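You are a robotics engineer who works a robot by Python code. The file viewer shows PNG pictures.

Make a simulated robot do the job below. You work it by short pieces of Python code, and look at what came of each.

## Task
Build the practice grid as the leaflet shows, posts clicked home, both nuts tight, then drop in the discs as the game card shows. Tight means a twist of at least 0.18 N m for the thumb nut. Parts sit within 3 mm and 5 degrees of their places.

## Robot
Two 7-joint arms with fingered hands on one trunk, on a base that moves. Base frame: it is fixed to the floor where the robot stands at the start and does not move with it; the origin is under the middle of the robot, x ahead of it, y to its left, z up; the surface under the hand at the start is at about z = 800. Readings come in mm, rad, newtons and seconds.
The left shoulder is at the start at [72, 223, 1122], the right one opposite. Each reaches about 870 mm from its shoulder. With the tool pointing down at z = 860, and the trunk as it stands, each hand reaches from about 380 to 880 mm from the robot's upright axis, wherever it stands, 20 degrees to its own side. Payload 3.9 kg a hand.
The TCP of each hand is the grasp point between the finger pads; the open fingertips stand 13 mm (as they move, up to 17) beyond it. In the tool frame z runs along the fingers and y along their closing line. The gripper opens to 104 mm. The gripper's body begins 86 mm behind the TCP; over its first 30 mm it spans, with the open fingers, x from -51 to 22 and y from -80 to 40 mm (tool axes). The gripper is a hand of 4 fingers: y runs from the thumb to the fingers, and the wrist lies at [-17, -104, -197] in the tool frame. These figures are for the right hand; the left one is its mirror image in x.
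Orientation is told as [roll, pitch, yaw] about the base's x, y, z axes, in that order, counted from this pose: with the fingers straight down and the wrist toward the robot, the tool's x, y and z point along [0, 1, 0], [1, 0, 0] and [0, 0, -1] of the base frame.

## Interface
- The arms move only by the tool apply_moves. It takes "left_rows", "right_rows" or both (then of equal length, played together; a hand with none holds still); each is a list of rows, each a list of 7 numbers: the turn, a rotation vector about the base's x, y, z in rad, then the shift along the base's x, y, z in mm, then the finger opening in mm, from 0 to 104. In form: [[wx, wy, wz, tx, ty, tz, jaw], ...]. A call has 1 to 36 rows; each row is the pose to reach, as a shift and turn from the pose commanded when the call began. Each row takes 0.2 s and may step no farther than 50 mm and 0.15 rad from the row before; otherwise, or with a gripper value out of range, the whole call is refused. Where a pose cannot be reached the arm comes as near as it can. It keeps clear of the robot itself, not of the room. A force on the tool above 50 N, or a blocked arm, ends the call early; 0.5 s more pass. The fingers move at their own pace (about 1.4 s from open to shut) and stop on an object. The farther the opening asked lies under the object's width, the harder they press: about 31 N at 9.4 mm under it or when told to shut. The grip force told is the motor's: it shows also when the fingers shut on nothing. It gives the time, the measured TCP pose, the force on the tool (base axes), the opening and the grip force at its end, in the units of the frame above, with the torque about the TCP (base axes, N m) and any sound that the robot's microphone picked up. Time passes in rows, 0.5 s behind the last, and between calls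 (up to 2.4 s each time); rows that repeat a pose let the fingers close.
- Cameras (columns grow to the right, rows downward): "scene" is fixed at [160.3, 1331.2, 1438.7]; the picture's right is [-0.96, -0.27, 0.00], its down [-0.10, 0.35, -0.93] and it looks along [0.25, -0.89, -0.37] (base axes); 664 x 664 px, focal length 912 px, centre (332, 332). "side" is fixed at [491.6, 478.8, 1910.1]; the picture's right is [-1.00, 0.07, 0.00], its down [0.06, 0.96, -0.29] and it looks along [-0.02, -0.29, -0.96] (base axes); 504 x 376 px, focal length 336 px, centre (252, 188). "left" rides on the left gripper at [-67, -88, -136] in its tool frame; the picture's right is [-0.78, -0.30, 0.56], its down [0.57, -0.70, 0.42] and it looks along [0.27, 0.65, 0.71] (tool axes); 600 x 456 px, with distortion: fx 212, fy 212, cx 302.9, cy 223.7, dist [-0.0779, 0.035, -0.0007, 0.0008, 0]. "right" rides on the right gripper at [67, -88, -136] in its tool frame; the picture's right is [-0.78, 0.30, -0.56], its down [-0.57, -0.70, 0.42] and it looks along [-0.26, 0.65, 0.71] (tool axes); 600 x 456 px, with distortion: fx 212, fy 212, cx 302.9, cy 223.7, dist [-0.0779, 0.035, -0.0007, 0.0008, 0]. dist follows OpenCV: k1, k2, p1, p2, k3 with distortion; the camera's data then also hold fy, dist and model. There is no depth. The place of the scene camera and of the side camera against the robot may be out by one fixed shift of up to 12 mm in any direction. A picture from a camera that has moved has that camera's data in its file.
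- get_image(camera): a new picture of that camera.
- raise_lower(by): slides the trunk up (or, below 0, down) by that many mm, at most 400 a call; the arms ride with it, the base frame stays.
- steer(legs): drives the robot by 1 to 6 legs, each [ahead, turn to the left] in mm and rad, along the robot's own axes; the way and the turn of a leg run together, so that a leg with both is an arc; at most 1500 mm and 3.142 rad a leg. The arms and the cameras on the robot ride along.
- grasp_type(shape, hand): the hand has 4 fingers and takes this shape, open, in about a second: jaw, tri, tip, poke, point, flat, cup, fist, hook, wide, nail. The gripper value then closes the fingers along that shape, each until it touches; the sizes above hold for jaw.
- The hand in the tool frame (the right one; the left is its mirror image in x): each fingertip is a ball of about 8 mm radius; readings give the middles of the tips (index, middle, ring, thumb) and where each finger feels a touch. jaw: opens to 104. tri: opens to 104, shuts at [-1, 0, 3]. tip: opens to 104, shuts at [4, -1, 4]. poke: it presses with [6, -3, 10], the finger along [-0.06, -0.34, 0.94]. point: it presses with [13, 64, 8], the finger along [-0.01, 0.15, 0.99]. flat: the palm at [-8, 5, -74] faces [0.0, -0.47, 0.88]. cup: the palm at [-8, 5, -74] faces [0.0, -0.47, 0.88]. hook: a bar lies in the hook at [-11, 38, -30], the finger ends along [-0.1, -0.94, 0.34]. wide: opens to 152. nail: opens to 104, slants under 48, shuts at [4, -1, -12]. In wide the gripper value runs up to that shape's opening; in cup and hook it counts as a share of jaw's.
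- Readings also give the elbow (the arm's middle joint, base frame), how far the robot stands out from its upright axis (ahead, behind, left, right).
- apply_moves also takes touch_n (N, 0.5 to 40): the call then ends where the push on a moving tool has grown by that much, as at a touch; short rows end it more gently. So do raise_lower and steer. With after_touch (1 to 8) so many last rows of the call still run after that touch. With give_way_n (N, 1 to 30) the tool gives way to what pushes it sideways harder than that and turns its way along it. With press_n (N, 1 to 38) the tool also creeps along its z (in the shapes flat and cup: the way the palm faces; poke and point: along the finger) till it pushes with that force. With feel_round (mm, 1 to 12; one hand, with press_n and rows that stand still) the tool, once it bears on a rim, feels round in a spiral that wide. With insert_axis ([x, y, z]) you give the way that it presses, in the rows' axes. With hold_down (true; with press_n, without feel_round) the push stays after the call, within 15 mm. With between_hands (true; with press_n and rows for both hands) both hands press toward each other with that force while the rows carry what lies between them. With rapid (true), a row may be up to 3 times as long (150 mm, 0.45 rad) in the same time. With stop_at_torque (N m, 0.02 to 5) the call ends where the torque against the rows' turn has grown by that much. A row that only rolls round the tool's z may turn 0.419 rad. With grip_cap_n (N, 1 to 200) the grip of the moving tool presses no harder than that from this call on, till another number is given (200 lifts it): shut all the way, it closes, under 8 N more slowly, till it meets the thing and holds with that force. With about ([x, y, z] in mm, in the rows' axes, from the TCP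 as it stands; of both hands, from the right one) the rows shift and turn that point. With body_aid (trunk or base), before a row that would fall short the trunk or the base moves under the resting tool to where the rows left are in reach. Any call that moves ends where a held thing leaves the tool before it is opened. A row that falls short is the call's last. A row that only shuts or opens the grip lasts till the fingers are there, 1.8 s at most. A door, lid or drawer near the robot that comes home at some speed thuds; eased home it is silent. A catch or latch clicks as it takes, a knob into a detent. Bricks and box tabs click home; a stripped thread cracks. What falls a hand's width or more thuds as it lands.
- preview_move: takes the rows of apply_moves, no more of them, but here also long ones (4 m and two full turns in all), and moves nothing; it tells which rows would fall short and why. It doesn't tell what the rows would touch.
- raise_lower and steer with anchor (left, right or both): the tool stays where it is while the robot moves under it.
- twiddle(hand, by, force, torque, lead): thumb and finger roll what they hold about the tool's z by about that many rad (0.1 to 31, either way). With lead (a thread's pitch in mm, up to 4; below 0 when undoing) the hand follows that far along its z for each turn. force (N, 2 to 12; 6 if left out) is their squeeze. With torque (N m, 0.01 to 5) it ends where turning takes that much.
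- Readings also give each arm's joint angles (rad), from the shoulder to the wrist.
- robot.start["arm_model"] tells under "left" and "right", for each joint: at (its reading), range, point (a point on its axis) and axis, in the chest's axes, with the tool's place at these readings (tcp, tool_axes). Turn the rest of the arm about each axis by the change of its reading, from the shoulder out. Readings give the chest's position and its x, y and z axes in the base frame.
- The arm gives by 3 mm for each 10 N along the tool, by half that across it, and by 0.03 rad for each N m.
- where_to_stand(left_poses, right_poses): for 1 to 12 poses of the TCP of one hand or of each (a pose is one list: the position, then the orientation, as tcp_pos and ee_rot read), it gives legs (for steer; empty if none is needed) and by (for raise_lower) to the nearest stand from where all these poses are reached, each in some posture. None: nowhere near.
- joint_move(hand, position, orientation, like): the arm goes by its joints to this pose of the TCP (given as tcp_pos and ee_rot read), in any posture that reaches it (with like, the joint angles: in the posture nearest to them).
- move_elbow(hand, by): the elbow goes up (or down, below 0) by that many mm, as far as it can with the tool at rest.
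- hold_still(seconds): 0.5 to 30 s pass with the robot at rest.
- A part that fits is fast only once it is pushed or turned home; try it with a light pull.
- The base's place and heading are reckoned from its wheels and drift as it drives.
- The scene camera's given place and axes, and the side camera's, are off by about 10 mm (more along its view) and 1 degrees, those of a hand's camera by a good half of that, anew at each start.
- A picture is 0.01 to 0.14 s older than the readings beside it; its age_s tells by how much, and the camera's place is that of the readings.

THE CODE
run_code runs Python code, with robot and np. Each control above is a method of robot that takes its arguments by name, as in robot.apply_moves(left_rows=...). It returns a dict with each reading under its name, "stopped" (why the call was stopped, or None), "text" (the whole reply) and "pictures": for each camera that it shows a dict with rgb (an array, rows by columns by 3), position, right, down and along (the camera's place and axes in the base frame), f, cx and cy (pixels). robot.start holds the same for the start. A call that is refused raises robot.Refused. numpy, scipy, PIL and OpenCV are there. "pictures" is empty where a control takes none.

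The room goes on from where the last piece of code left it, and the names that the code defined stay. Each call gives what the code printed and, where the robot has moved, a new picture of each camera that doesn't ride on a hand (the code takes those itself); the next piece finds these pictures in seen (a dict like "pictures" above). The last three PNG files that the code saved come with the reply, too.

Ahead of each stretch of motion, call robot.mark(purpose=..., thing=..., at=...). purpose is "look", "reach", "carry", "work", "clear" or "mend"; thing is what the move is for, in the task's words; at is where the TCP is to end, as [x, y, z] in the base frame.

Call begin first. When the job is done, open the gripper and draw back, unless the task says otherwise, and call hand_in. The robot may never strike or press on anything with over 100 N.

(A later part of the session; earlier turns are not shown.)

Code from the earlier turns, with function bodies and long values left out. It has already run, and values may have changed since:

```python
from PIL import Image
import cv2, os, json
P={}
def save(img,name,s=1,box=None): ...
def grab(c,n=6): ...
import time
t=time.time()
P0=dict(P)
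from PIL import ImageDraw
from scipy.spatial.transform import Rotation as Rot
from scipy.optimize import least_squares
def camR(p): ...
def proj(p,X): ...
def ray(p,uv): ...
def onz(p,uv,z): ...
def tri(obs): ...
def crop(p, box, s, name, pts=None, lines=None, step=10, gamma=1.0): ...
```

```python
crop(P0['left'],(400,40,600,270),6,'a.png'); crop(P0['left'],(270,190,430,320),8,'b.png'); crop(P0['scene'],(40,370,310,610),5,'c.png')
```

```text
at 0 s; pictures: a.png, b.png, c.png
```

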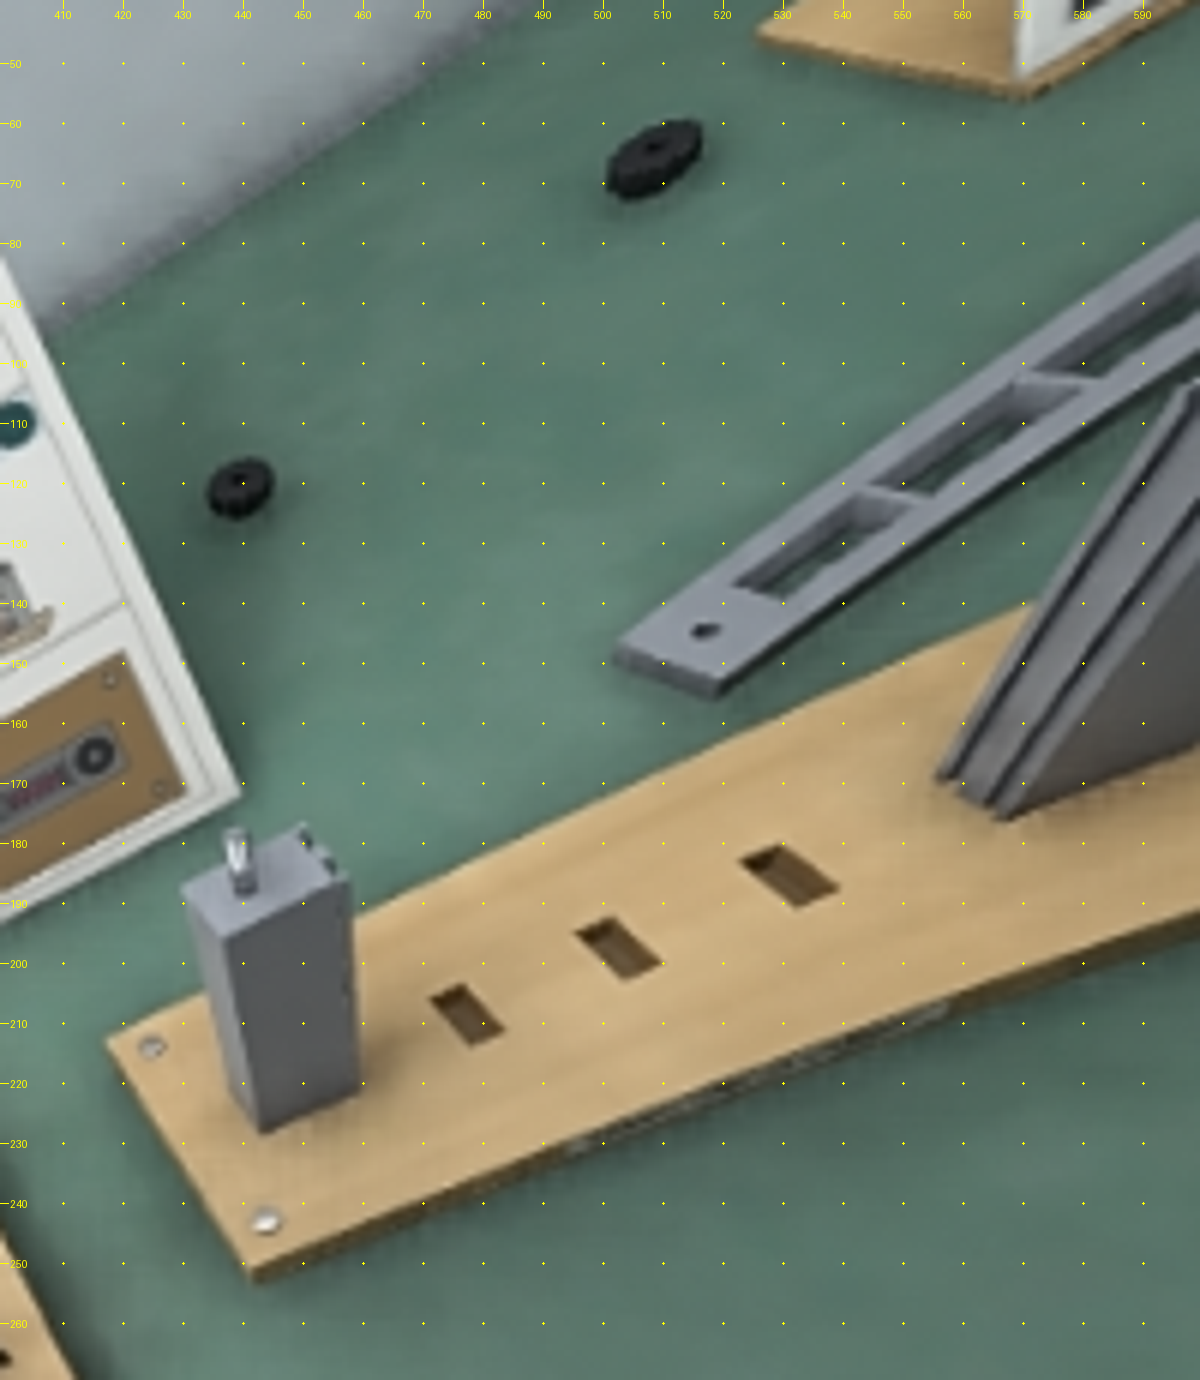

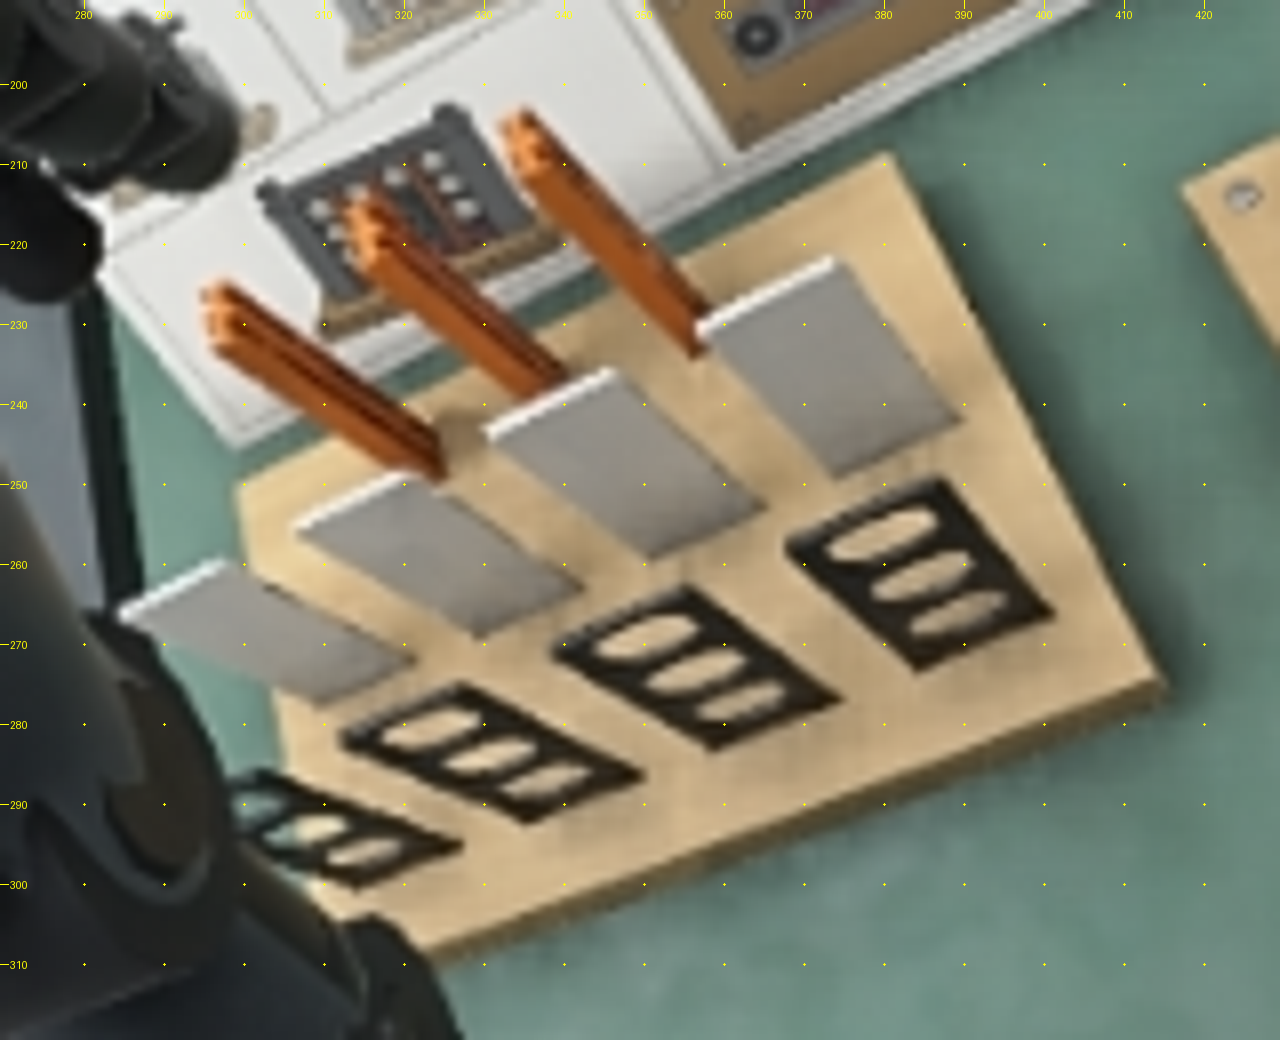

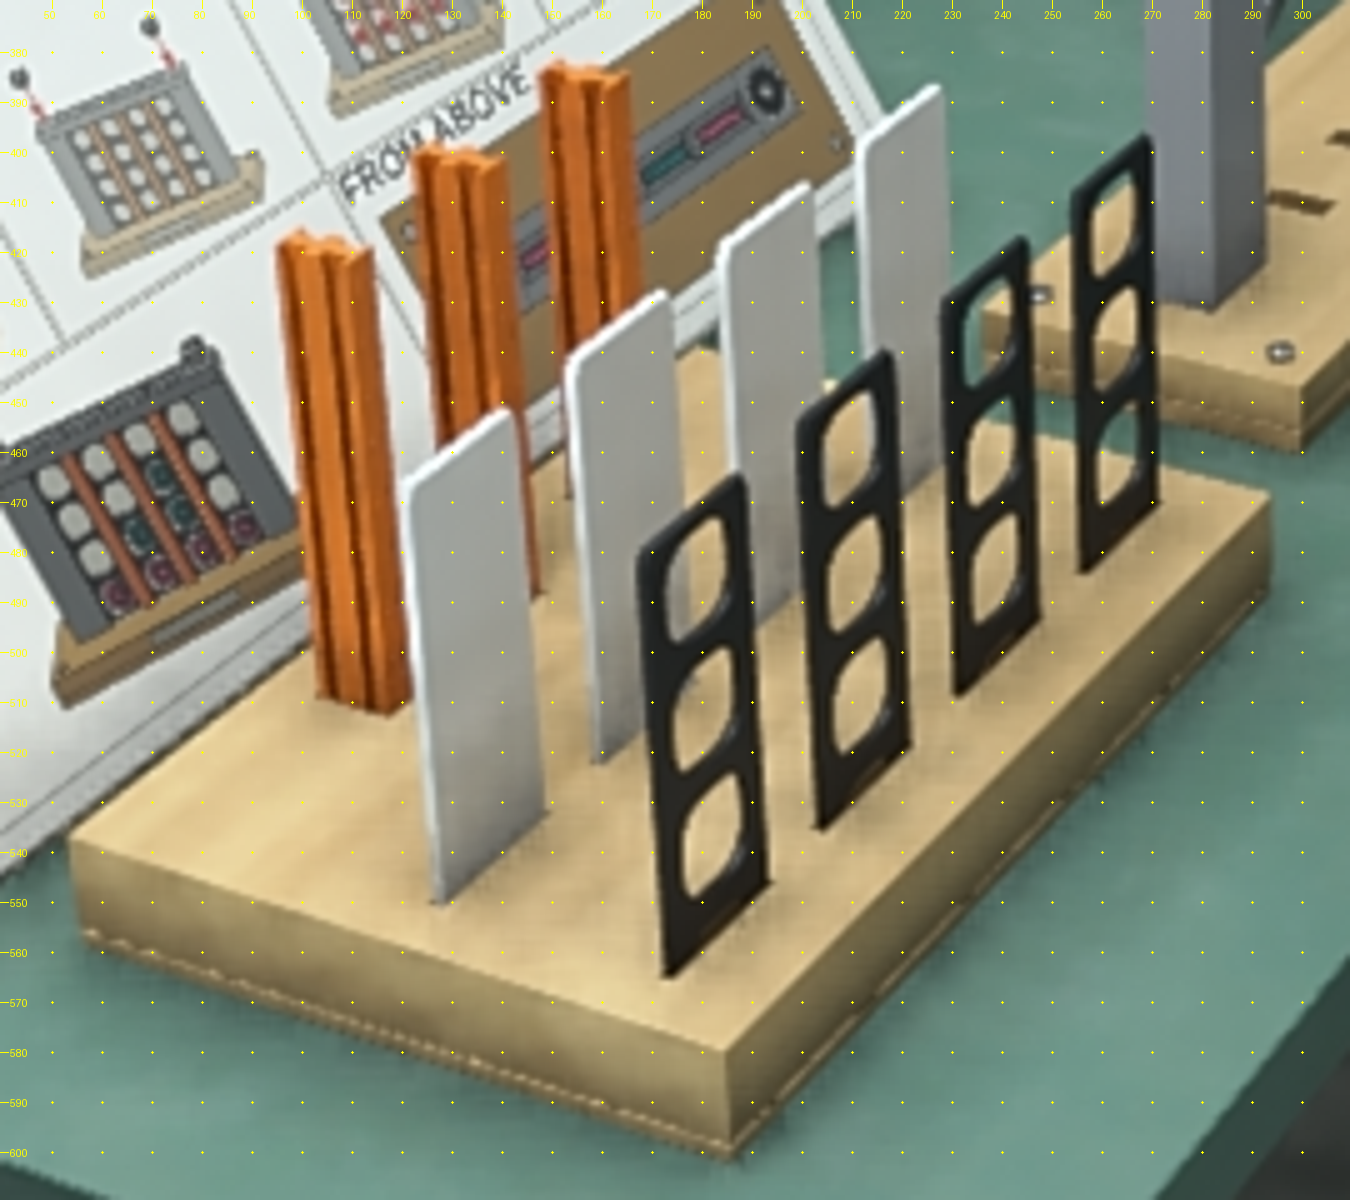

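```python
crop(P0['side'],(180,240,265,348),12,'a.png'); crop(P0['side'],(140,70,285,185),9,'b.png'); crop(P0['right'],(130,200,340,456),5,'c.png')
```

```text
at 0 s; pictures: a.png, b.png, c.png
```

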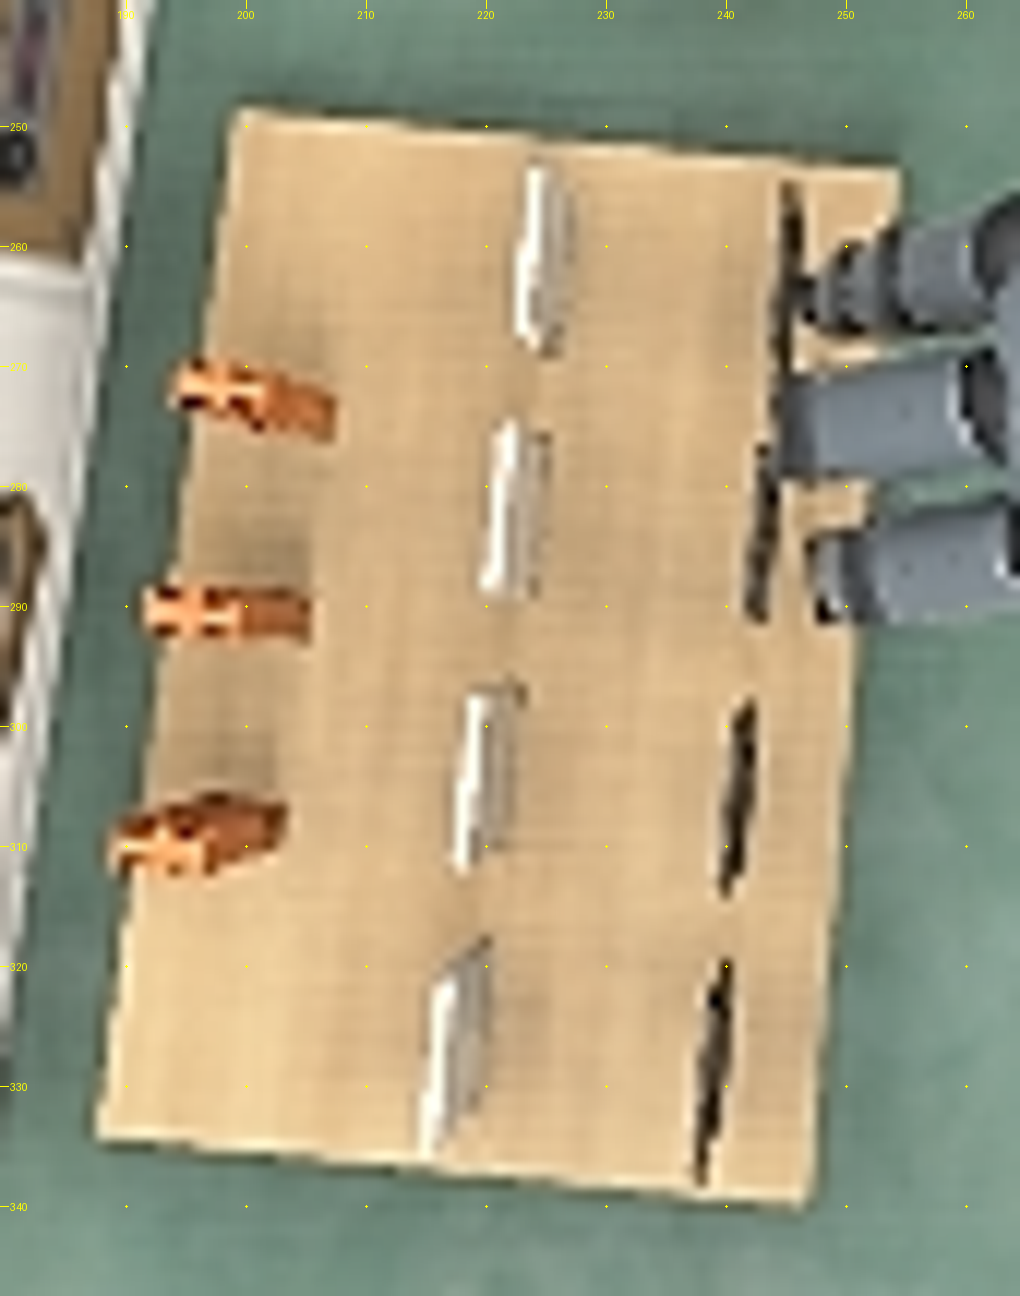

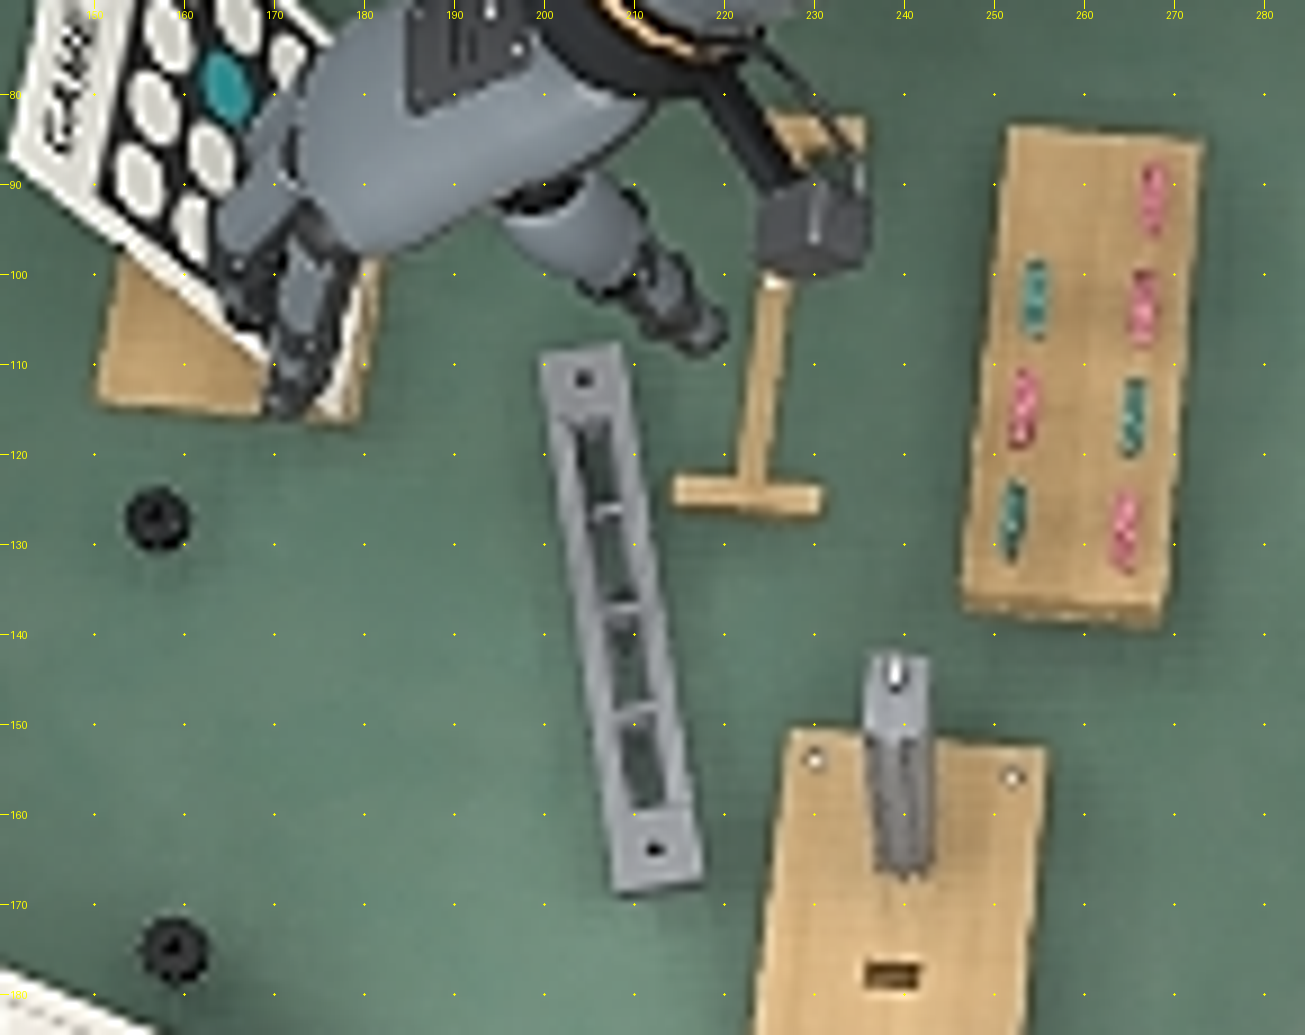

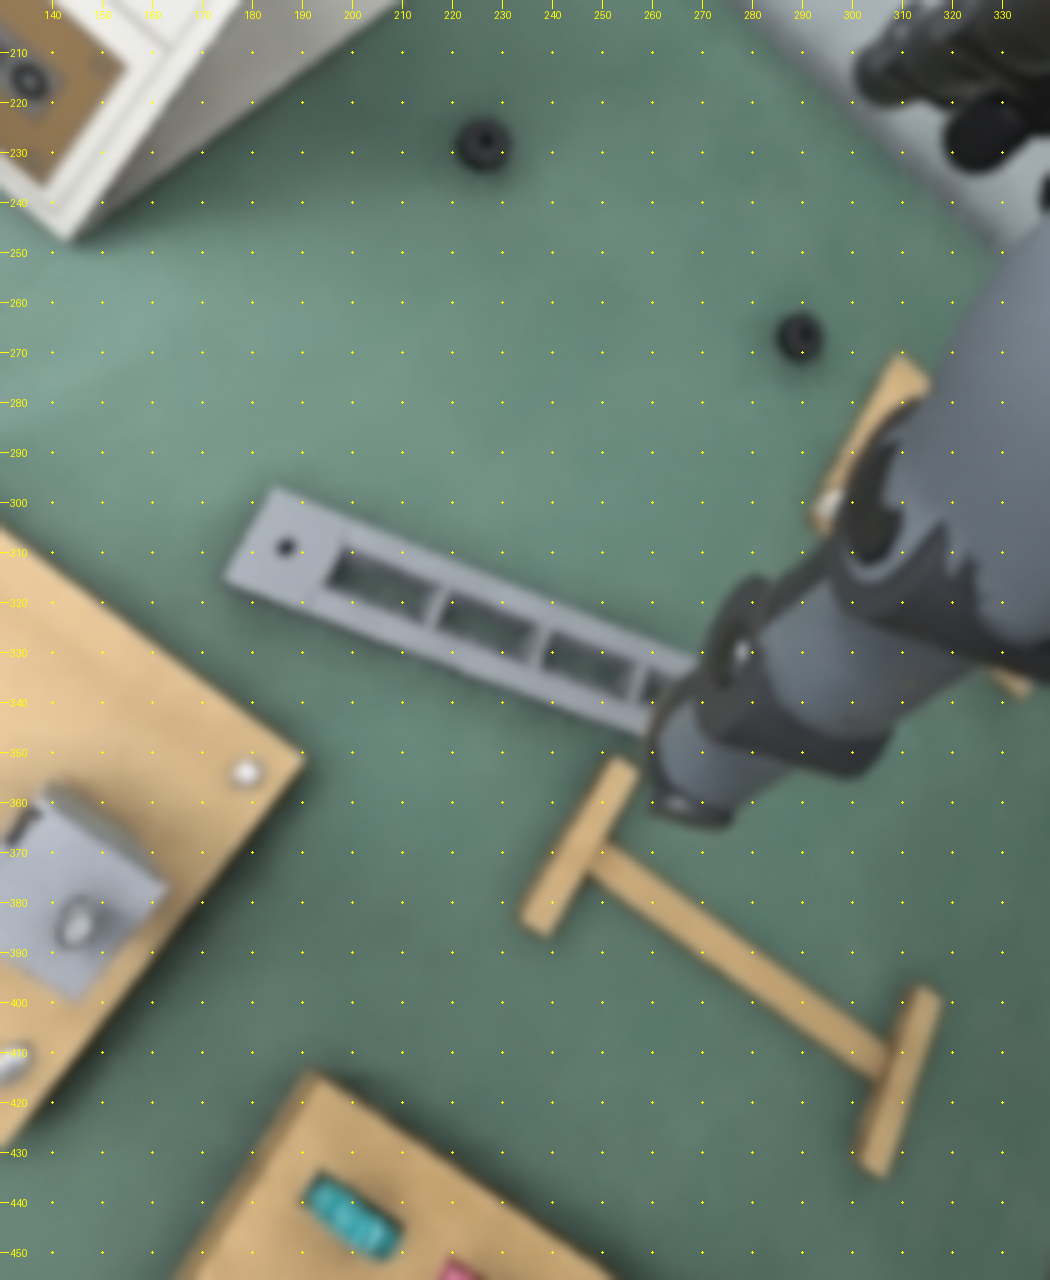

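```python
R0=np.array([[0,1,0],[1,0,0],[0,0,-1]],float).T
def Rtool(e): return Rot.from_euler('xyz',e).as_matrix()@R0
views={}
def addview(name,cam,p,st=None):
    v={'cam':cam,'p':p}
    if cam in('left','right'):
        v['tcp']=np.array(st[cam+'_tcp_pos'],float); v['R']=Rtool(st[cam+'_ee_rot'])
    views[name]=v
for c in P0: addview(c+'0',c,P0[c],robot.start)
corr={c:np.zeros(6) for c in P0}
def cp(name,cr=None):
    v=views[name]; p=dict(v['p']); c=(cr or corr)[v['cam']]
    M=camR(p)  # rows = cam axes in the world
    p['position']=p['position']+M.T@c[3:]
    M2=Rot.from_rotvec(c[:3]).as_matrix()@M
    p['right'],p['down'],p['along']=M2
    return p
OBS={
'scene0':dict(FL=(299.5,446.8),BL=(236,430.3),FR=(378.5,368.8),BR=(322,357.8),sBL=(247.3,428.6),sFL=(295.6,440),sBR=(325.8,361),sFR=(368.8,369.6),
  S1=(299.3,410.2),S2=(312.3,398),S3=(324.8,386.7),H2=(307.8,323.2),kBR=(178.5,438.5),kFR=(293.7,468),kBL=(53.5,536.5),kFL=(184.7,579.5),lTR=(128.3,224.8),
  dBL=(371.5,350.3),U1fl=(281.5,345.7),U1bl=(267.8,342.7),U1fr=(292.3,338.4),U2fl=(342,299),U2fr=(351,293),U2bl=(330.3,297.5),st1=(278.5,323.2),st2=(342.3,278.5),
  r2f=(318.6,321.6),r2b=(300.5,319.8)),
'side0':dict(BL=(217.4,230.5),FL=(248.6,233.9),BR=(227.3,150.3),FR=(256.2,152.4),sBL=(221.7,227),sFL=(245,228.6),sBR=(230,154),sFR=(252,156),
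  S1=(236.2,202.7),S2=(237.5,190),S3=(238.6,177.9),N1=(158.8,174.8),N2=(156.8,126.7),H1=(212.3,163.9),H2=(204.4,111.6),kBR=(199,248.3),kFR=(254.6,253.5),kBL=(187.4,334.3),kFL=(246.8,340),
  dBL=(246.3,135.3),U1fl=(235.3,216),U1bl=(228.3,215.5),r1b=(207.6,167.8),r1f=(217.6,166.6),r2f=(208.6,107.5),r2b=(199.4,108.7)),
'right0':dict(BL=(35.7,238.3),BR=(191.3,351.3),FR=(129.5,429.7),sBL=(30.5,249.2),sBR=(178.8,354),sFR=(131.7,412.3),S1=(51.8,310.3),S2=(81.8,328.7),S3=(109.3,346.9),
  N1=(226.7,227.7),N2=(290.3,266.4),H1=(186.7,309),lTR=(241,115.7),lBR=(143,247.7),dBL=(192.5,413.3),U2fl=(117,381.5),U2fr=(144.7,400.3),U2bl=(138,358),r1b=(184.5,296.3),r1f=(174,315)),
'left0':dict(BL=(417,213),FL=(441.3,251.2),sBL=(424.8,214),sFL=(443.8,243),S1=(477.3,208.6),S2=(502.5,197.5),S3=(531,185.5),N1=(439.3,119.5),N2=(508.5,63.9),H1=(517,144.5),
  kBR=(380.5,208.3),kFR=(414,274),kBL=(298.7,250.5),lTR=(382.8,44.8),lBR=(439.7,172),U1fl=(437,195.5),U1bl=(429.5,187.3),U1fr=(457.7,186),st1=(438.7,178.5),r1b=(502,147.3),r1f=(519.5,152.5)),
}
PLANES=[['FL','BL','FR','BR','S1','S2','S3'],['kBR','kFR','kBL','kFL'],['U1fl','U1bl','U1fr','U2fl','U2fr','U2bl'],['H1','H2','r1b','r1f','r2b','r2f'],['N1','N2'],['sBL','sFL','sBR','sFR'],['st1','st2']]
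PTS={}
def BA(verbose=True,sig=0.4):
    global corr
    names=sorted({k for o in OBS.values() for k in o}); names=[n for n in names if sum(n in o for o in OBS.values())>=2]
    for n in names:
        if n not in PTS: PTS[n]=tri([(cp(v),np.array(o[n])) for v,o in OBS.items() if n in o])[0]
    cams=list(corr)
    x0=np.concatenate([corr[c] for c in cams]+[PTS[n] for n in names]); idx={n:i for i,n in enumerate(names)}
    def res(x,detail=False):
        cr={c:x[6*i:6*i+6] for i,c in enumerate(cams)}; X=x[24:].reshape(-1,3); r=[];D={}
        for v,o in OBS.items():
            ns=[n for n in o if n in idx]
            e=proj(cp(v,cr),X[[idx[n] for n in ns]])-np.array([o[n] for n in ns]); r.append(e.ravel()/sig); D[v]=dict(zip(ns,e))
        for c in cams:
            k=1 if c in('scene','side') else .55
            r.append(cr[c][:3]/(0.012*k)); r.append(cr[c][3:]/((10 if k==1 else 4)))
        for pl in PLANES:
            z=np.array([X[idx[n],2] for n in pl if n in idx]); r.append((z-z.mean())/0.15)
        return D if detail else np.concatenate(r)
    s=least_squares(res,x0,x_scale='jac',loss='soft_l1',f_scale=2)
    corr={c:s.x[6*i:6*i+6] for i,c in enumerate(cams)}
    for n in names: PTS[n]=s.x[24:].reshape(-1,3)[idx[n]]
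    if verbose:
        for c in cams: print(c,np.degrees(corr[c][:3]),corr[c][3:])
        D=res(s.x,True)
        for v in D: print(v,'rms',np.sqrt(np.mean([e@e for e in D[v].values()])).round(2),{n:e.round(1).tolist() for n,e in D[v].items() if e@e>0.8})
        for n in names: print(n,PTS[n].round(1),end='; ')
BA()
```

```text
scene [ 0.75 -0.33  0.5 ] [ 4.96 -1.09  1.41]
side [-0.03 -0.27 -0.34] [-1.01 -9.84  6.45]
left [-0.24  0.17 -0.43] [-0.36  6.1   2.14]
right [-0.31 -0.17  0.36] [ 4.65 -2.71 -0.64]
scene0 rms 0.39 {'dBL': [-1.2, 0.1]}
side0 rms 0.32 {}
right0 rms 0.25 {}
left0 rms 0.28 {}
BL [587.2 274.4 821.6]; BR [542.   -4.4 821.6]; FL [487.5 291.9 821.6]; FR [441.6  12.5 821.6]; H1 [596.5  39.5 811.7]; H2 [ 617.5 -166.9  811.7]; N1 [780.3  67.7 817.2]; N2 [ 789.1 -115.4  817.2]; S1 [521.3 187.3 821.6]; S2 [514.3 144.1 821.6]; S3 [507.1 100.8 821.6]; U1bl [543.1 257.5 954.3]; U1fl [522.8 259.9 954.2]; U1fr [517.  229.3 954.2]; U2bl [511.8  60.9 954.2]; U2fl [491.2  63.7 954.3]; U2fr [485.4  31.5 954.2]; dBL [472.1 -55.3 822.1]; kBL [687.9 579.4 829.7]; kBR [648.  330.7 829.7]; kFL [514.1 608.  829.7]; kFR [473.8 359.6 829.7]; lBR [652.3 168.8 804.9]; lTR [ 800.   145.2 1066.8]; r1b [612.5  55.3 811.7]; r1f [578.6  51.6 811.7]; r2b [ 635.6 -179.7  811.7]; r2f [ 601.1 -181.9  811.7]; sBL [573.2 265.2 822.9]; sBR [531.6  10.8 822.9]; sFL [497.9 277.3 822.9]; sFR [455.8  23.1 822.9]; st1 [530.8 247.7 980.9];
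at 0 s; pictures: none, as the robot has not moved
```

```python
OBS['scene0'].update(P1=(156.7,383.8),P2=(131.8,400.8),P3=(105,418.7),W1=(220,392.7),W2=(192.5,412),W3=(163.5,435),W4=(131.5,458.5),K1=(262,402),K2=(236.5,423),K3=(208.5,445.5),K4=(178,471.5))
OBS['side0'].update(P1=(197.8,272.2),P2=(195.5,290.3),P3=(193,310.5),W1=(223.7,260.7),W2=(221.3,281.5),W3=(218.8,304.5),W4=(216,328.5),K3=(241.2,306),K4=(239,328.7))
OBS['left0'].update(P1=(335,207.3),P2=(315.2,218),P3=(297,229),W1=(365.3,226.2),W2=(338.4,239.5),W3=(314,252),W4=(291,263),K1=(377.5,253),K2=(347.3,266.5),K3=(320,278))
PLANES+= [['P1','P2','P3'],['W1','W2','W3','W4','K1','K2','K3','K4']]
BA()
d=(PTS['BL']-PTS['BR']+PTS['FL']-PTS['FR']); YAW=-np.arctan2(d[0],d[1]); print('\nyaw',YAW,np.degrees(YAW))
RW=Rot.from_euler('z',YAW).as_matrix(); OW=(PTS['BL']+PTS['BR']+PTS['FL']+PTS['FR'])/4
toW=lambda X:(np.array(X)-OW)@RW
frW=lambda X:np.array(X,float)@RW.T+OW
for n in sorted(PTS): print(n,toW(PTS[n]).round(1))
# socket corners
for v,L in {'right0':[(36.5,315.4),(60,300.7),(67,305.2),(44.5,320.2),(68.5,334.2),(88.5,318.8),(95,323.4),(76,338.8),(97.7,352.2),(114.8,337.2),(120.7,341.4),(104.3,356.7)],'left0':[(470.8,206),(476.6,203.2),(484,210.8),(478.2,213.9),(494.8,195),(501.6,192.2),(510,199.8),(503.7,202.8),(522.2,183),(529.2,180),(539.8,187.4),(532.7,190.8)]}.items():
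    print(v,[toW(onz(cp(v),q,OW[2]))[:2].round(1).tolist() for q in L])
```

```text
scene [ 0.82 -0.29  0.51] [ 5.76 -2.5   0.7 ]
side [ 0.07 -0.39 -0.36] [ -3.11 -11.29   7.21]
left [-0.21  0.2  -0.47] [-0.42  6.26  1.99]
right [-0.3  -0.13  0.32] [ 4.19 -2.61 -0.52]
scene0 rms 0.37 {'dBL': [-1.1, 0.1]}
side0 rms 0.42 {'K4': [-0.7, 1.2]}
right0 rms 0.25 {}
left0 rms 0.27 {}
BL [586.9 275.  821.5]; BR [541.7  -3.6 821.5]; FL [487.2 292.3 821.5]; FR [441.4  13.2 821.5]; H1 [596.2  40.2 811.5]; H2 [ 617.1 -165.6  811.5]; K1 [504.1 389.9 934.8]; K2 [514.  449.3 934.8]; K3 [524.1 508.  934.8]; K4 [533.6 567.6 934.8]; N1 [779.7  68.4 817.1]; N2 [ 788.4 -114.4  817.1]; P1 [634.4 409.6 949.8]; P2 [642.8 458.7 949.7]; P3 [650.3 509.1 949.8]; S1 [521.  187.9 821.5]; S2 [514.  144.7 821.5]; S3 [506.8 101.4 821.5]; U1bl [543.  257.8 954.2]; U1fl [522.6 260.2 954.2]; U1fr [516.8 229.7 954.1]; U2bl [511.6  61.4 954.2]; U2fl [491.   64.2 954.2]; U2fr [485.2  32.1 954.2]; W1 [563.  381.5 934.8]; W2 [573.8 439.5 934.8]; W3 [582.9 499.5 934.8]; W4 [592.7 558.7 934.8]; dBL [471.8 -54.5 821.9]; kBL [687.8 579.7 829.7]; kBR [647.8 331.2 829.7]; kFL [513.9 608.2 829.7]; kFR [473.5 360.1 829.7]; lBR [652.  169.3 804.7]; lTR [ 799.9  145.6 1066.5]; r1b [612.2  56.  811.5]; r1f [578.3  52.2 811.5]; r2b [ 635.2 -178.4  811.5]; r2f [ 600.8 -180.6  811.5]; sBL [573.  265.7 822.8]; sBR [531.3  11.6 822.8]; sFL [497.7 277.8 822.8]; sFR [455.6  23.8 822.8]; st1 [530.5 248.1 981. ]; 
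yaw -0.16184269459787795 -9.272903345483135
BL [ 50.6 140.7   0. ]
BR [  50.8 -141.5   -0. ]
FL [-50.6 141.8   0. ]
FR [ -50.8 -141.1    0. ]
H1 [ 97.6 -89.5 -10. ]
H2 [ 151.4 -289.2  -10. ]
K1 [-49.7 240.8 113.3]
K2 [-49.5 301.  113.3]
K3 [-49.  360.6 113.3]
K4 [-49.2 420.9 113.2]
N1 [274.2 -32.1  -4.4]
N2 [ 312.2 -211.1   -4.4]
P1 [ 75.8 281.3 128.3]
P2 [ 76.1 331.  128.2]
P3 [ 75.5 382.  128.2]
S1 [-0.4 44.2 -0. ]
S2 [-0.3  0.4 -0. ]
S3 [ -0.5 -43.5  -0. ]
U1bl [ 10.  116.8 132.7]
U1fl [-10.5 115.8 132.6]
U1fr [-11.3  84.8 132.6]
U2bl [ 10.7 -82.1 132.6]
U2fl [-10.1 -82.7 132.7]
U2fr [ -10.7 -115.3  132.6]
W1 [  9.8 242.  113.3]
W2 [ 11.1 301.  113.3]
W3 [ 10.5 361.7 113.2]
W4 [ 10.6 421.8 113.3]
dBL [  -9.9 -203.     0.4]
kBL [101.  457.7   8.2]
kBR [101.6 206.1   8.2]
kFL [-75.1 457.9   8.2]
kFR [-75.1 206.5   8.2]
lBR [131.9  47.  -16.8]
lTR [281.6  47.3 244.9]
r1b [110.8 -71.3 -10. ]
r1f [ 78.  -80.5 -10. ]
r2b [ 171.3 -298.9  -10. ]
r2f [ 137.7 -306.6  -10. ]
sBL [ 38.3 129.4   1.3]
sBR [  38.1 -128.2    1.3]
sFL [-37.9 129.1   1.3]
sFR [ -38.6 -128.3    1.3]
st1 [ -0.8 105.2 159.4]
right0 [[-10.5, 49.1], [10.8, 48.8], [10.8, 38.4], [-10.8, 38.5], [-10.8, 5.6], [11.1, 5.5], [10.9, -5.3], [-10.8, -5.3], [-10.7, -38.1], [10.7, -38.8], [10.6, -49.1], [-10.9, -48.8]]
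left0 [[10.9, 49.8], [11.2, 38.7], [-9.6, 38.1], [-10.7, 49.1], [11.1, 6.1], [10.6, -5.1], [-10.1, -5.3], [-10.6, 5.2], [10.8, -38.2], [10.8, -48.6], [-10.2, -49.2], [-11.0, -38.8]]
at 0 s; pictures: none, as the robot has not moved
```

```python
from scipy.spatial.transform import Slerp
ST=dict(robot.start); LOG=[]
def upd(r,show=None):
    global ST
    for k,v in r.items():
        if k not in('pictures',): ST[k]=v
    LOG.append({k:v for k,v in r.items() if k!='pictures'})
    if show: rep(show,r)
    return r
def rep(h,r=None):
    r=r or ST
    print('t',r.get('t'),'stopped:',r.get('stopped'),'|',h,'W',toW(r[h+'_tcp_pos']).round(1),'rot',np.round(np.degrees(Rot.from_matrix(RW.T@Rtool(r[h+'_ee_rot'])@R0.T).as_euler('xyz')),2),
      'F',(np.array(r[h+'_force'])@RW).round(1),'T',(np.array(r[h+'_torque'])@RW).round(2),'open',r[h+'_opening'],'grip',r[h+'_gripper_force'])
    known={'stopped','text','t','pictures','trunk travel left (down, up)','robot x, y, heading','stands out','chest position','chest axes','arm_model'}|{a+'_'+b for a in('left','right') for b in('tcp_pos','ee_rot','force','torque','opening','gripper_force','shape','fingertips','joint angles','elbow')}
    print('   tips',r[h+'_fingertips'],{k:v for k,v in r.items() if k not in known})
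def RWt(rx=0,ry=0,rz=0):  # tool orientation, degrees about the work frame's axes
    return RW@Rot.from_euler('xyz',[rx,ry,rz],degrees=True).as_matrix()@R0
def eul(R): return Rot.from_matrix(R@R0.T).as_euler('xyz')
def cur(h): return np.array(ST[h+'_tcp_pos'],float),Rtool(ST[h+'_ee_rot'])
JAW={'left':104.,'right':104.}
def plan(h,wps,v=42,acc=14,start=None,vend=0):
    # wps: dicts p (base frame), R, jaw, r (corner radius), v (speed limit on the way to it)
    p0,Rs=start or cur(h)
    Pn=[p0];Rn=[Rs];Jn=[JAW[h]];rad=[0];vs=[v]
    for w in wps:
        Pn.append(np.array(w.get('p',Pn[-1]),float));Rn.append(w.get('R',Rn[-1]));Jn.append(w.get('jaw',Jn[-1]));rad.append(w.get('r',30));vs.append(w.get('v',v))
    Pn=np.array(Pn);n=len(Pn);L=np.maximum(np.linalg.norm(np.diff(Pn,axis=0),axis=1),1e-3);S=np.r_[0,np.cumsum(L)]
    s=np.linspace(0,S[-1],1500); X=np.c_[[np.interp(s,S,Pn[:,i]) for i in range(3)]].T
    for i in range(1,n-1):
        a=min(rad[i],L[i-1]*(0.5 if i>1 else 0.95),L[i]*(0.5 if i<n-2 else 0.95))
        if a<=0: continue
        m=np.abs(s-S[i])<a; t=((s[m]-S[i]+a)/(2*a))[:,None]
        A=Pn[i]-(Pn[i]-Pn[i-1])/L[i-1]*a;B=Pn[i]+(Pn[i+1]-Pn[i])/L[i]*a
        X[m]=(1-t)**2*A+2*t*(1-t)*Pn[i]+t*t*B
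    RR=Slerp(S,Rot.from_matrix(Rn))(np.clip(s,0,S[-1]));J=np.interp(s,S,Jn)
    ds=np.maximum(np.linalg.norm(np.diff(X,axis=0),axis=1),(RR[1:]*RR[:-1].inv()).magnitude()*v/0.125)+1e-9
    vl=np.array(vs[1:],float)[np.clip(np.searchsorted(S,s,side='right')-1,0,n-2)]; vl[0]=acc*.4; vl[-1]=max(vend,acc*.15)
    for i in range(1,len(s)): vl[i]=min(vl[i],np.sqrt(vl[i-1]**2+2*acc*ds[i-1]))
    for i in range(len(s)-2,-1,-1): vl[i]=min(vl[i],np.sqrt(vl[i+1]**2+2*acc*0.7*ds[i]))
    T=np.r_[0,np.cumsum(ds/(0.5*(vl[1:]+vl[:-1])))]; N=max(1,int(np.ceil(T[-1])))
    rows=[]
    for k in range(1,N+1):
        sk=np.interp(T[-1]*k/N,T,s); x=np.array([np.interp(sk,s,X[:,i]) for i in range(3)])
        Rk=Slerp(S,Rot.from_matrix(Rn))(min(sk,S[-1]))
        rows.append([*(Rk*Rot.from_matrix(Rs).inv()).as_rotvec(),*(x-p0),float(np.interp(sk,s,J))])
    return [[float(a) for a in r] for r in rows]
def run(left=None,right=None,**kw):
    a={}
    n=max(len(left or []),len(right or []))
    if left: a['left_rows']=left+[left[-1]]*(n-len(left))
    if right: a['right_rows']=right+[right[-1]]*(n-len(right))
    r=robot.apply_moves(**a,**kw); upd(r)
    for h,x in(('left',left),('right',right)):
        if x: JAW[h]=x[-1][6]; rep(h,r)
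    return r
def pose(Xw,R): return [*frW(Xw).tolist(),*eul(R).tolist()]
print(robot.where_to_stand(left_poses=[pose(x,RWt()) for x in [(76,281,118),(76,382,118),(76,382,170),(0,44,122),(0,-44,145),(10,421,105),(-49,421,105),(-49,241,300),(-5,-66,270),(-5,-66,140)]],
   right_poses=[pose(x,RWt()) for x in [(124,-190,-8),(274,-32,-8),(312,-211,-8),(0,105,175),(0,-105,175),(-60,-350,15),(0,66,170)]])['text'])
rl=plan('left',[dict(p=frW((76,281,175)),R=RWt(),jaw=50)])
print(len(rl)); print(robot.preview_move(left_rows=rl)['text'])
```

```text
legs: [[0.0, 1.107], [167.7, 0.0], [0.0, -0.845]]
by: 0.0
10
every row is in reach
left fingertips at the last pose, as now bent (base frame): [[691.0, 388.0, 993.0], [696.0, 411.0, 993.0], [699.0, 434.0, 997.0], [575.0, 419.0, 996.0]]
at 0 s; pictures: scene, side
```

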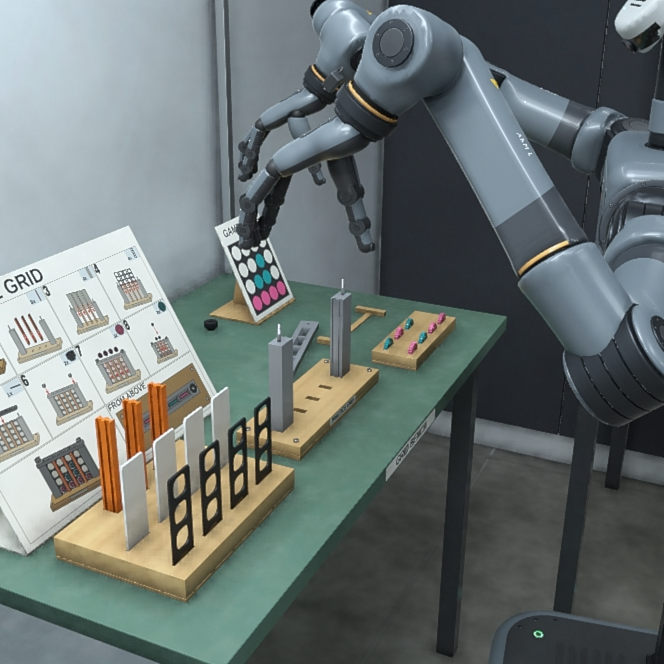

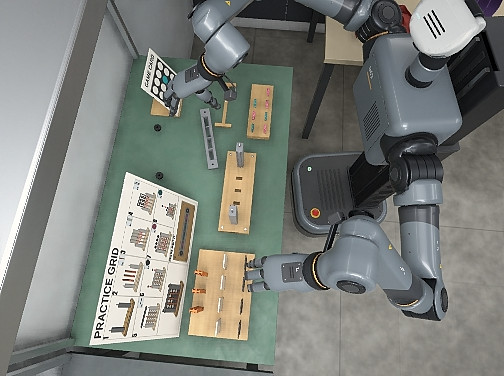

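```python
def prev(h,Xw,R):
    p,Rc=cur(h); row=[*Rot.from_matrix(R@Rc.T).as_rotvec(),*(frW(Xw)-p),60.]
    t=robot.preview_move(**{h+'_rows':[[float(a) for a in row]]})['text']
    return t.split('\n'+h+' fingertips')[0]
for x in [(76,281,118),(76,382,118),(76,382,170),(0,44,122),(0,-44,145),(10,421,105),(-49,421,105),(-49,241,300),(-5,-66,270),(-5,-66,140)]:
    print('L',x,prev('left',x,RWt()))
for x in [(124,-190,-8),(274,-32,-8),(312,-211,-8),(0,105,175),(0,-105,175),(-60,-350,15),(0,66,170)]:
    print('R',x,prev('right',x,RWt()))
```

```text
L (76, 281, 118) every row is in reach
L (76, 382, 118) every row is in reach
L (76, 382, 170) every row is in reach
L (0, 44, 122) every row is in reach
L (0, -44, 145) every row is in reach
L (10, 421, 105) every row is in reach
L (-49, 421, 105) every row is in reach
L (-49, 241, 300) every row is in reach
L (-5, -66, 270) every row is in reach
L (-5, -66, 140) every row is in reach
R (124, -190, -8) every row is in reach
R (274, -32, -8) right hand would fall short: row 1 (row 1: the arm is stretched; short by 42.0 mm and 0.017 rad; no clear posture reaches the last pose from here; it does with the base 100.0 mm ahead and 0.0 to the left; it does with the tool turned by [0.314, -0.419, 0.0] rad about the base axes; with body_aid the robot looks for a place from which the rows are in reach)
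R (312, -211, -8) every row is in reach
R (0, 105, 175) every row is in reach
R (0, -105, 175) every row is in reach
R (-60, -350, 15) every row is in reach
R (0, 66, 170) every row is in reach
at 0 s; pictures: scene, side
```

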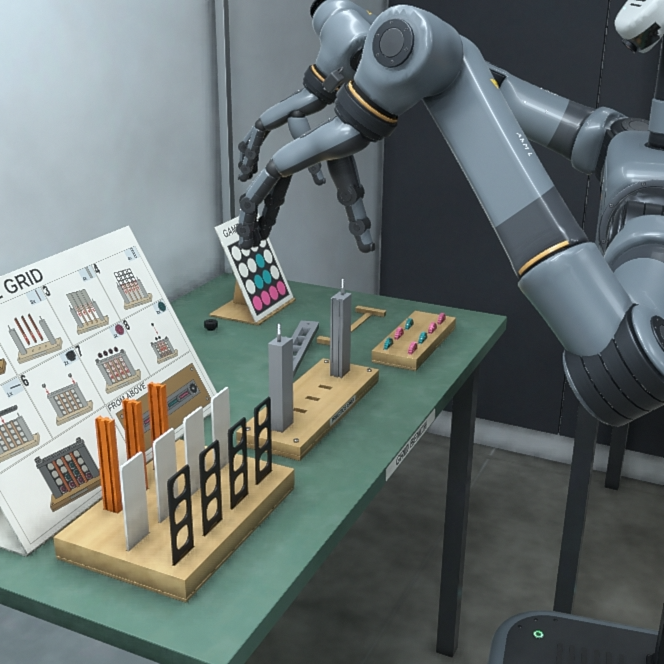

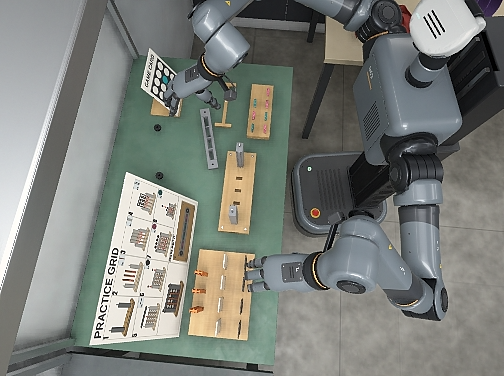

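```python
robot.mark(purpose='reach',thing='first orange post',at=frW((76,281,118)).tolist())
r=upd(robot.grasp_type(shape='tip',hand='left'),'left')
print(r['text'])
p=grab('left',2); crop(p,(0,0,600,456),2,'a.png',step=50)
```

```text
t 0.9 stopped: None | left W [-126.8  264.4  336. ] rot [-0.06 -0.06  9.27] F [0.5 0.4 0. ] T [-0.01 -0.   -0.04] open 98.1 grip 0.1
   tips [[-12.8, 58.1, 2.8], [10.6, -2.7, -40.8], [30.2, -7.6, -48.0], [0.0, -59.6, 1.7]] {}
t: 0.9
left_tcp_pos: [431.8, 425.6, 1157.5]
left_ee_rot: [-0.001, -0.001, 0.0]
left_force: [0.6, 0.3, 0.0]
left_torque: [-0.01, 0.0, -0.04]
left_opening: 98.1
left_gripper_force: 0.1
left_shape: tip
left_fingertips: [[-12.8, 58.1, 2.8], [10.6, -2.7, -40.8], [30.2, -7.6, -48.0], [0.0, -59.6, 1.7]]
left_joint angles: [0.079, 1.384, 0.744, 2.14, 1.513, -1.799, 0.466]
left_elbow: [104.4, 511.6, 1090.7]
right_tcp_pos: [607.9, -1.2, 1121.1]
right_ee_rot: [0.0, 0.001, 0.0]
right_force: [0.3, -0.1, -0.2]
right_torque: [0.02, -0.02, 0.0]
right_opening: 103.7
right_gripper_force: 0.1
right_shape: jaw
right_fingertips: [[12.1, 59.3, 3.1], [-11.3, 59.4, 3.7], [-35.3, 59.3, 0.1], [0.3, -59.8, 0.8]]
right_joint angles: [1.702, 0.798, -1.045, 1.398, -1.902, 1.548, -2.208]
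right_elbow: [352.3, -310.4, 1228.6]
trunk travel left (down, up): [-575.0, 365.0]
robot x, y, heading: [-0.2, 1.0, -0.001]
stands out: [685.0, 235.0, 580.0, 385.0]
chest position: [0.7, -1.0, 1120.5]
chest axes: [[1.0, 0.0, -0.0001], [0.0, 1.0, -0.0001], [0.0001, 0.0001, 1.0]]
at 1 s; pictures: scene, side, a.png
```

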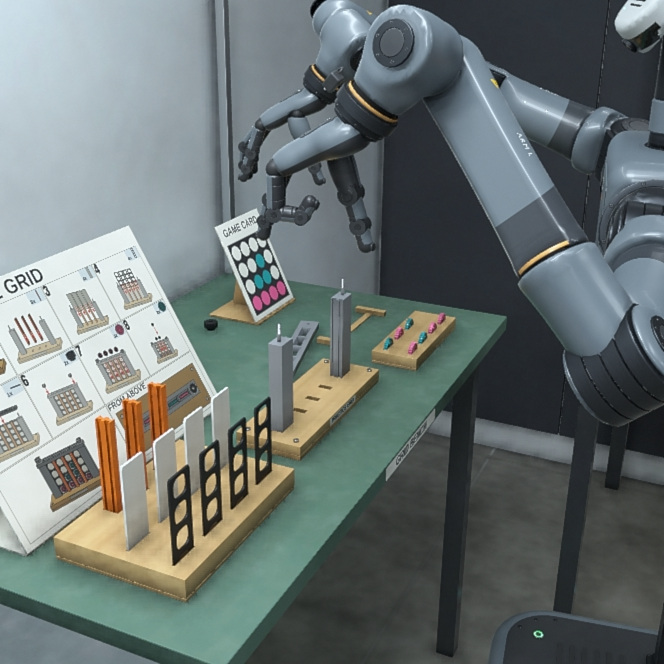

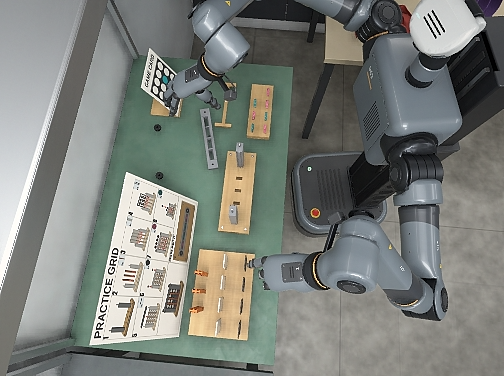

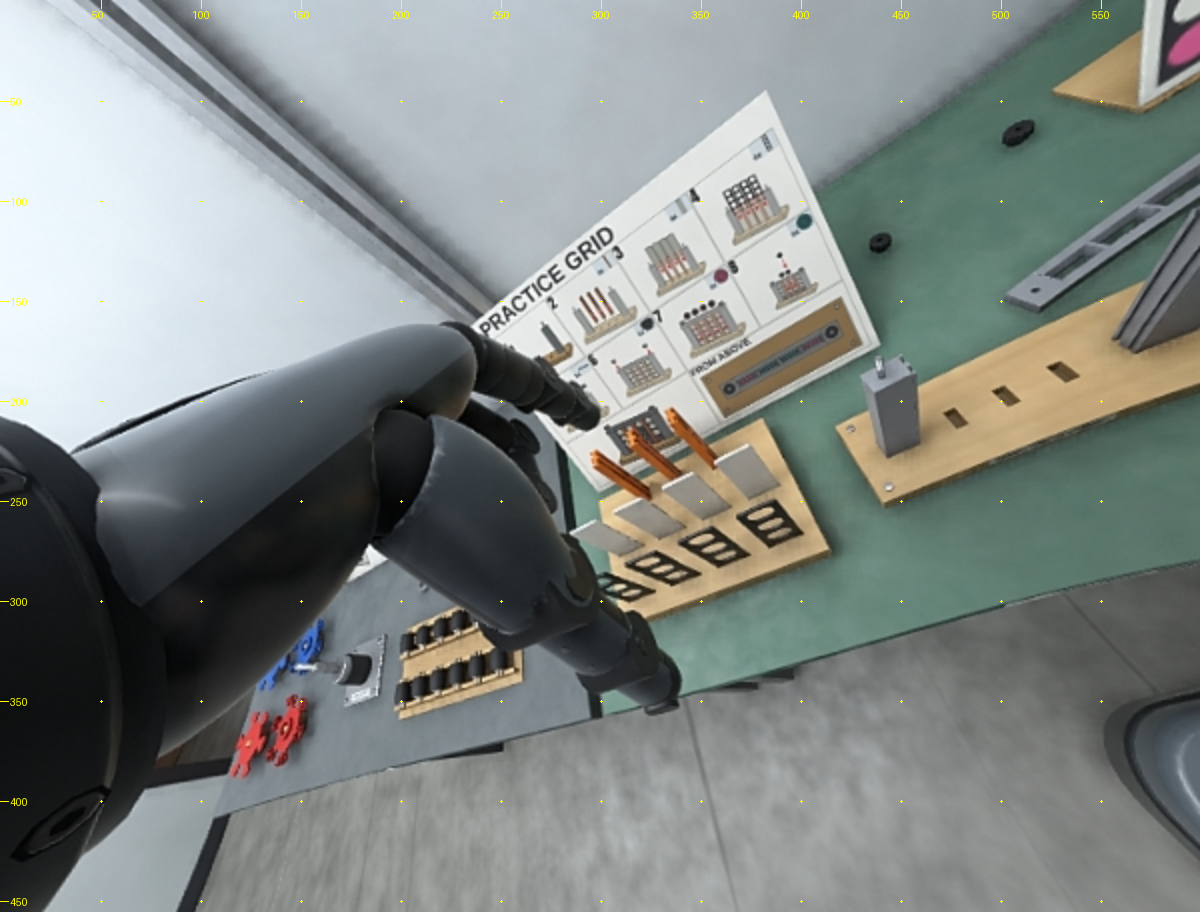

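```python
JAW['left']=98.
rl=plan('left',[dict(p=frW((76,283,160)),R=RWt(),jaw=36)])
rr=plan('right',[dict(p=frW((126,-200,130)),R=RWt(rz=15),jaw=56)],v=28)
print(len(rl),len(rr))
robot.mark(purpose='reach',thing='first orange post',at=frW((76,281,118)).tolist())
r=run(left=rl,right=rr)
def snap(tag,cams=('left','scene','side'),n=4):
    for c in cams: addview(c+tag,c,grab(c,n if c in('left','right') else 2),ST); views[c+tag]['st']=dict(ST)
snap('1',('left','right','scene','side'))
crop(views['left1']['p'],(0,0,600,456),2,'a.png',step=50); crop(views['right1']['p'],(0,0,600,456),2,'b.png',step=50)
```

```text
10 9
t 3.4 stopped: None | left W [ 75.5 282.2 159.3] rot [0.17 0.11 0.22] F [ 0.2  0.6 -0.1] T [ 0.01  0.03 -0.01] open 32.0 grip 0.0
   tips [[-9.5, 22.7, 3.5], [11.6, -3.7, -46.1], [29.7, -7.0, -53.9], [-0.7, -24.3, 3.0]] {"left joints allow a turn about the tool's z of": [1.396, -2.793], "right joints allow a turn about the tool's z of": [2.443, -0.524]}
t 3.4 stopped: None | right W [ 122.9 -199.1  128. ] rot [-0.11 -0.23 15.29] F [-0.2 -0.2 -0.2] T [ 0.05 -0.01 -0.01] open 57.7 grip 3.2
   tips [[9.6, 34.7, 4.2], [-10.9, 35.4, 3.6], [-33.7, 35.8, -0.8], [-0.1, -38.7, 3.7]] {"left joints allow a turn about the tool's z of": [1.396, -2.793], "right joints allow a turn about the tool's z of": [2.443, -0.524]}
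at 3 s; pictures: scene, side, a.png, b.png
```

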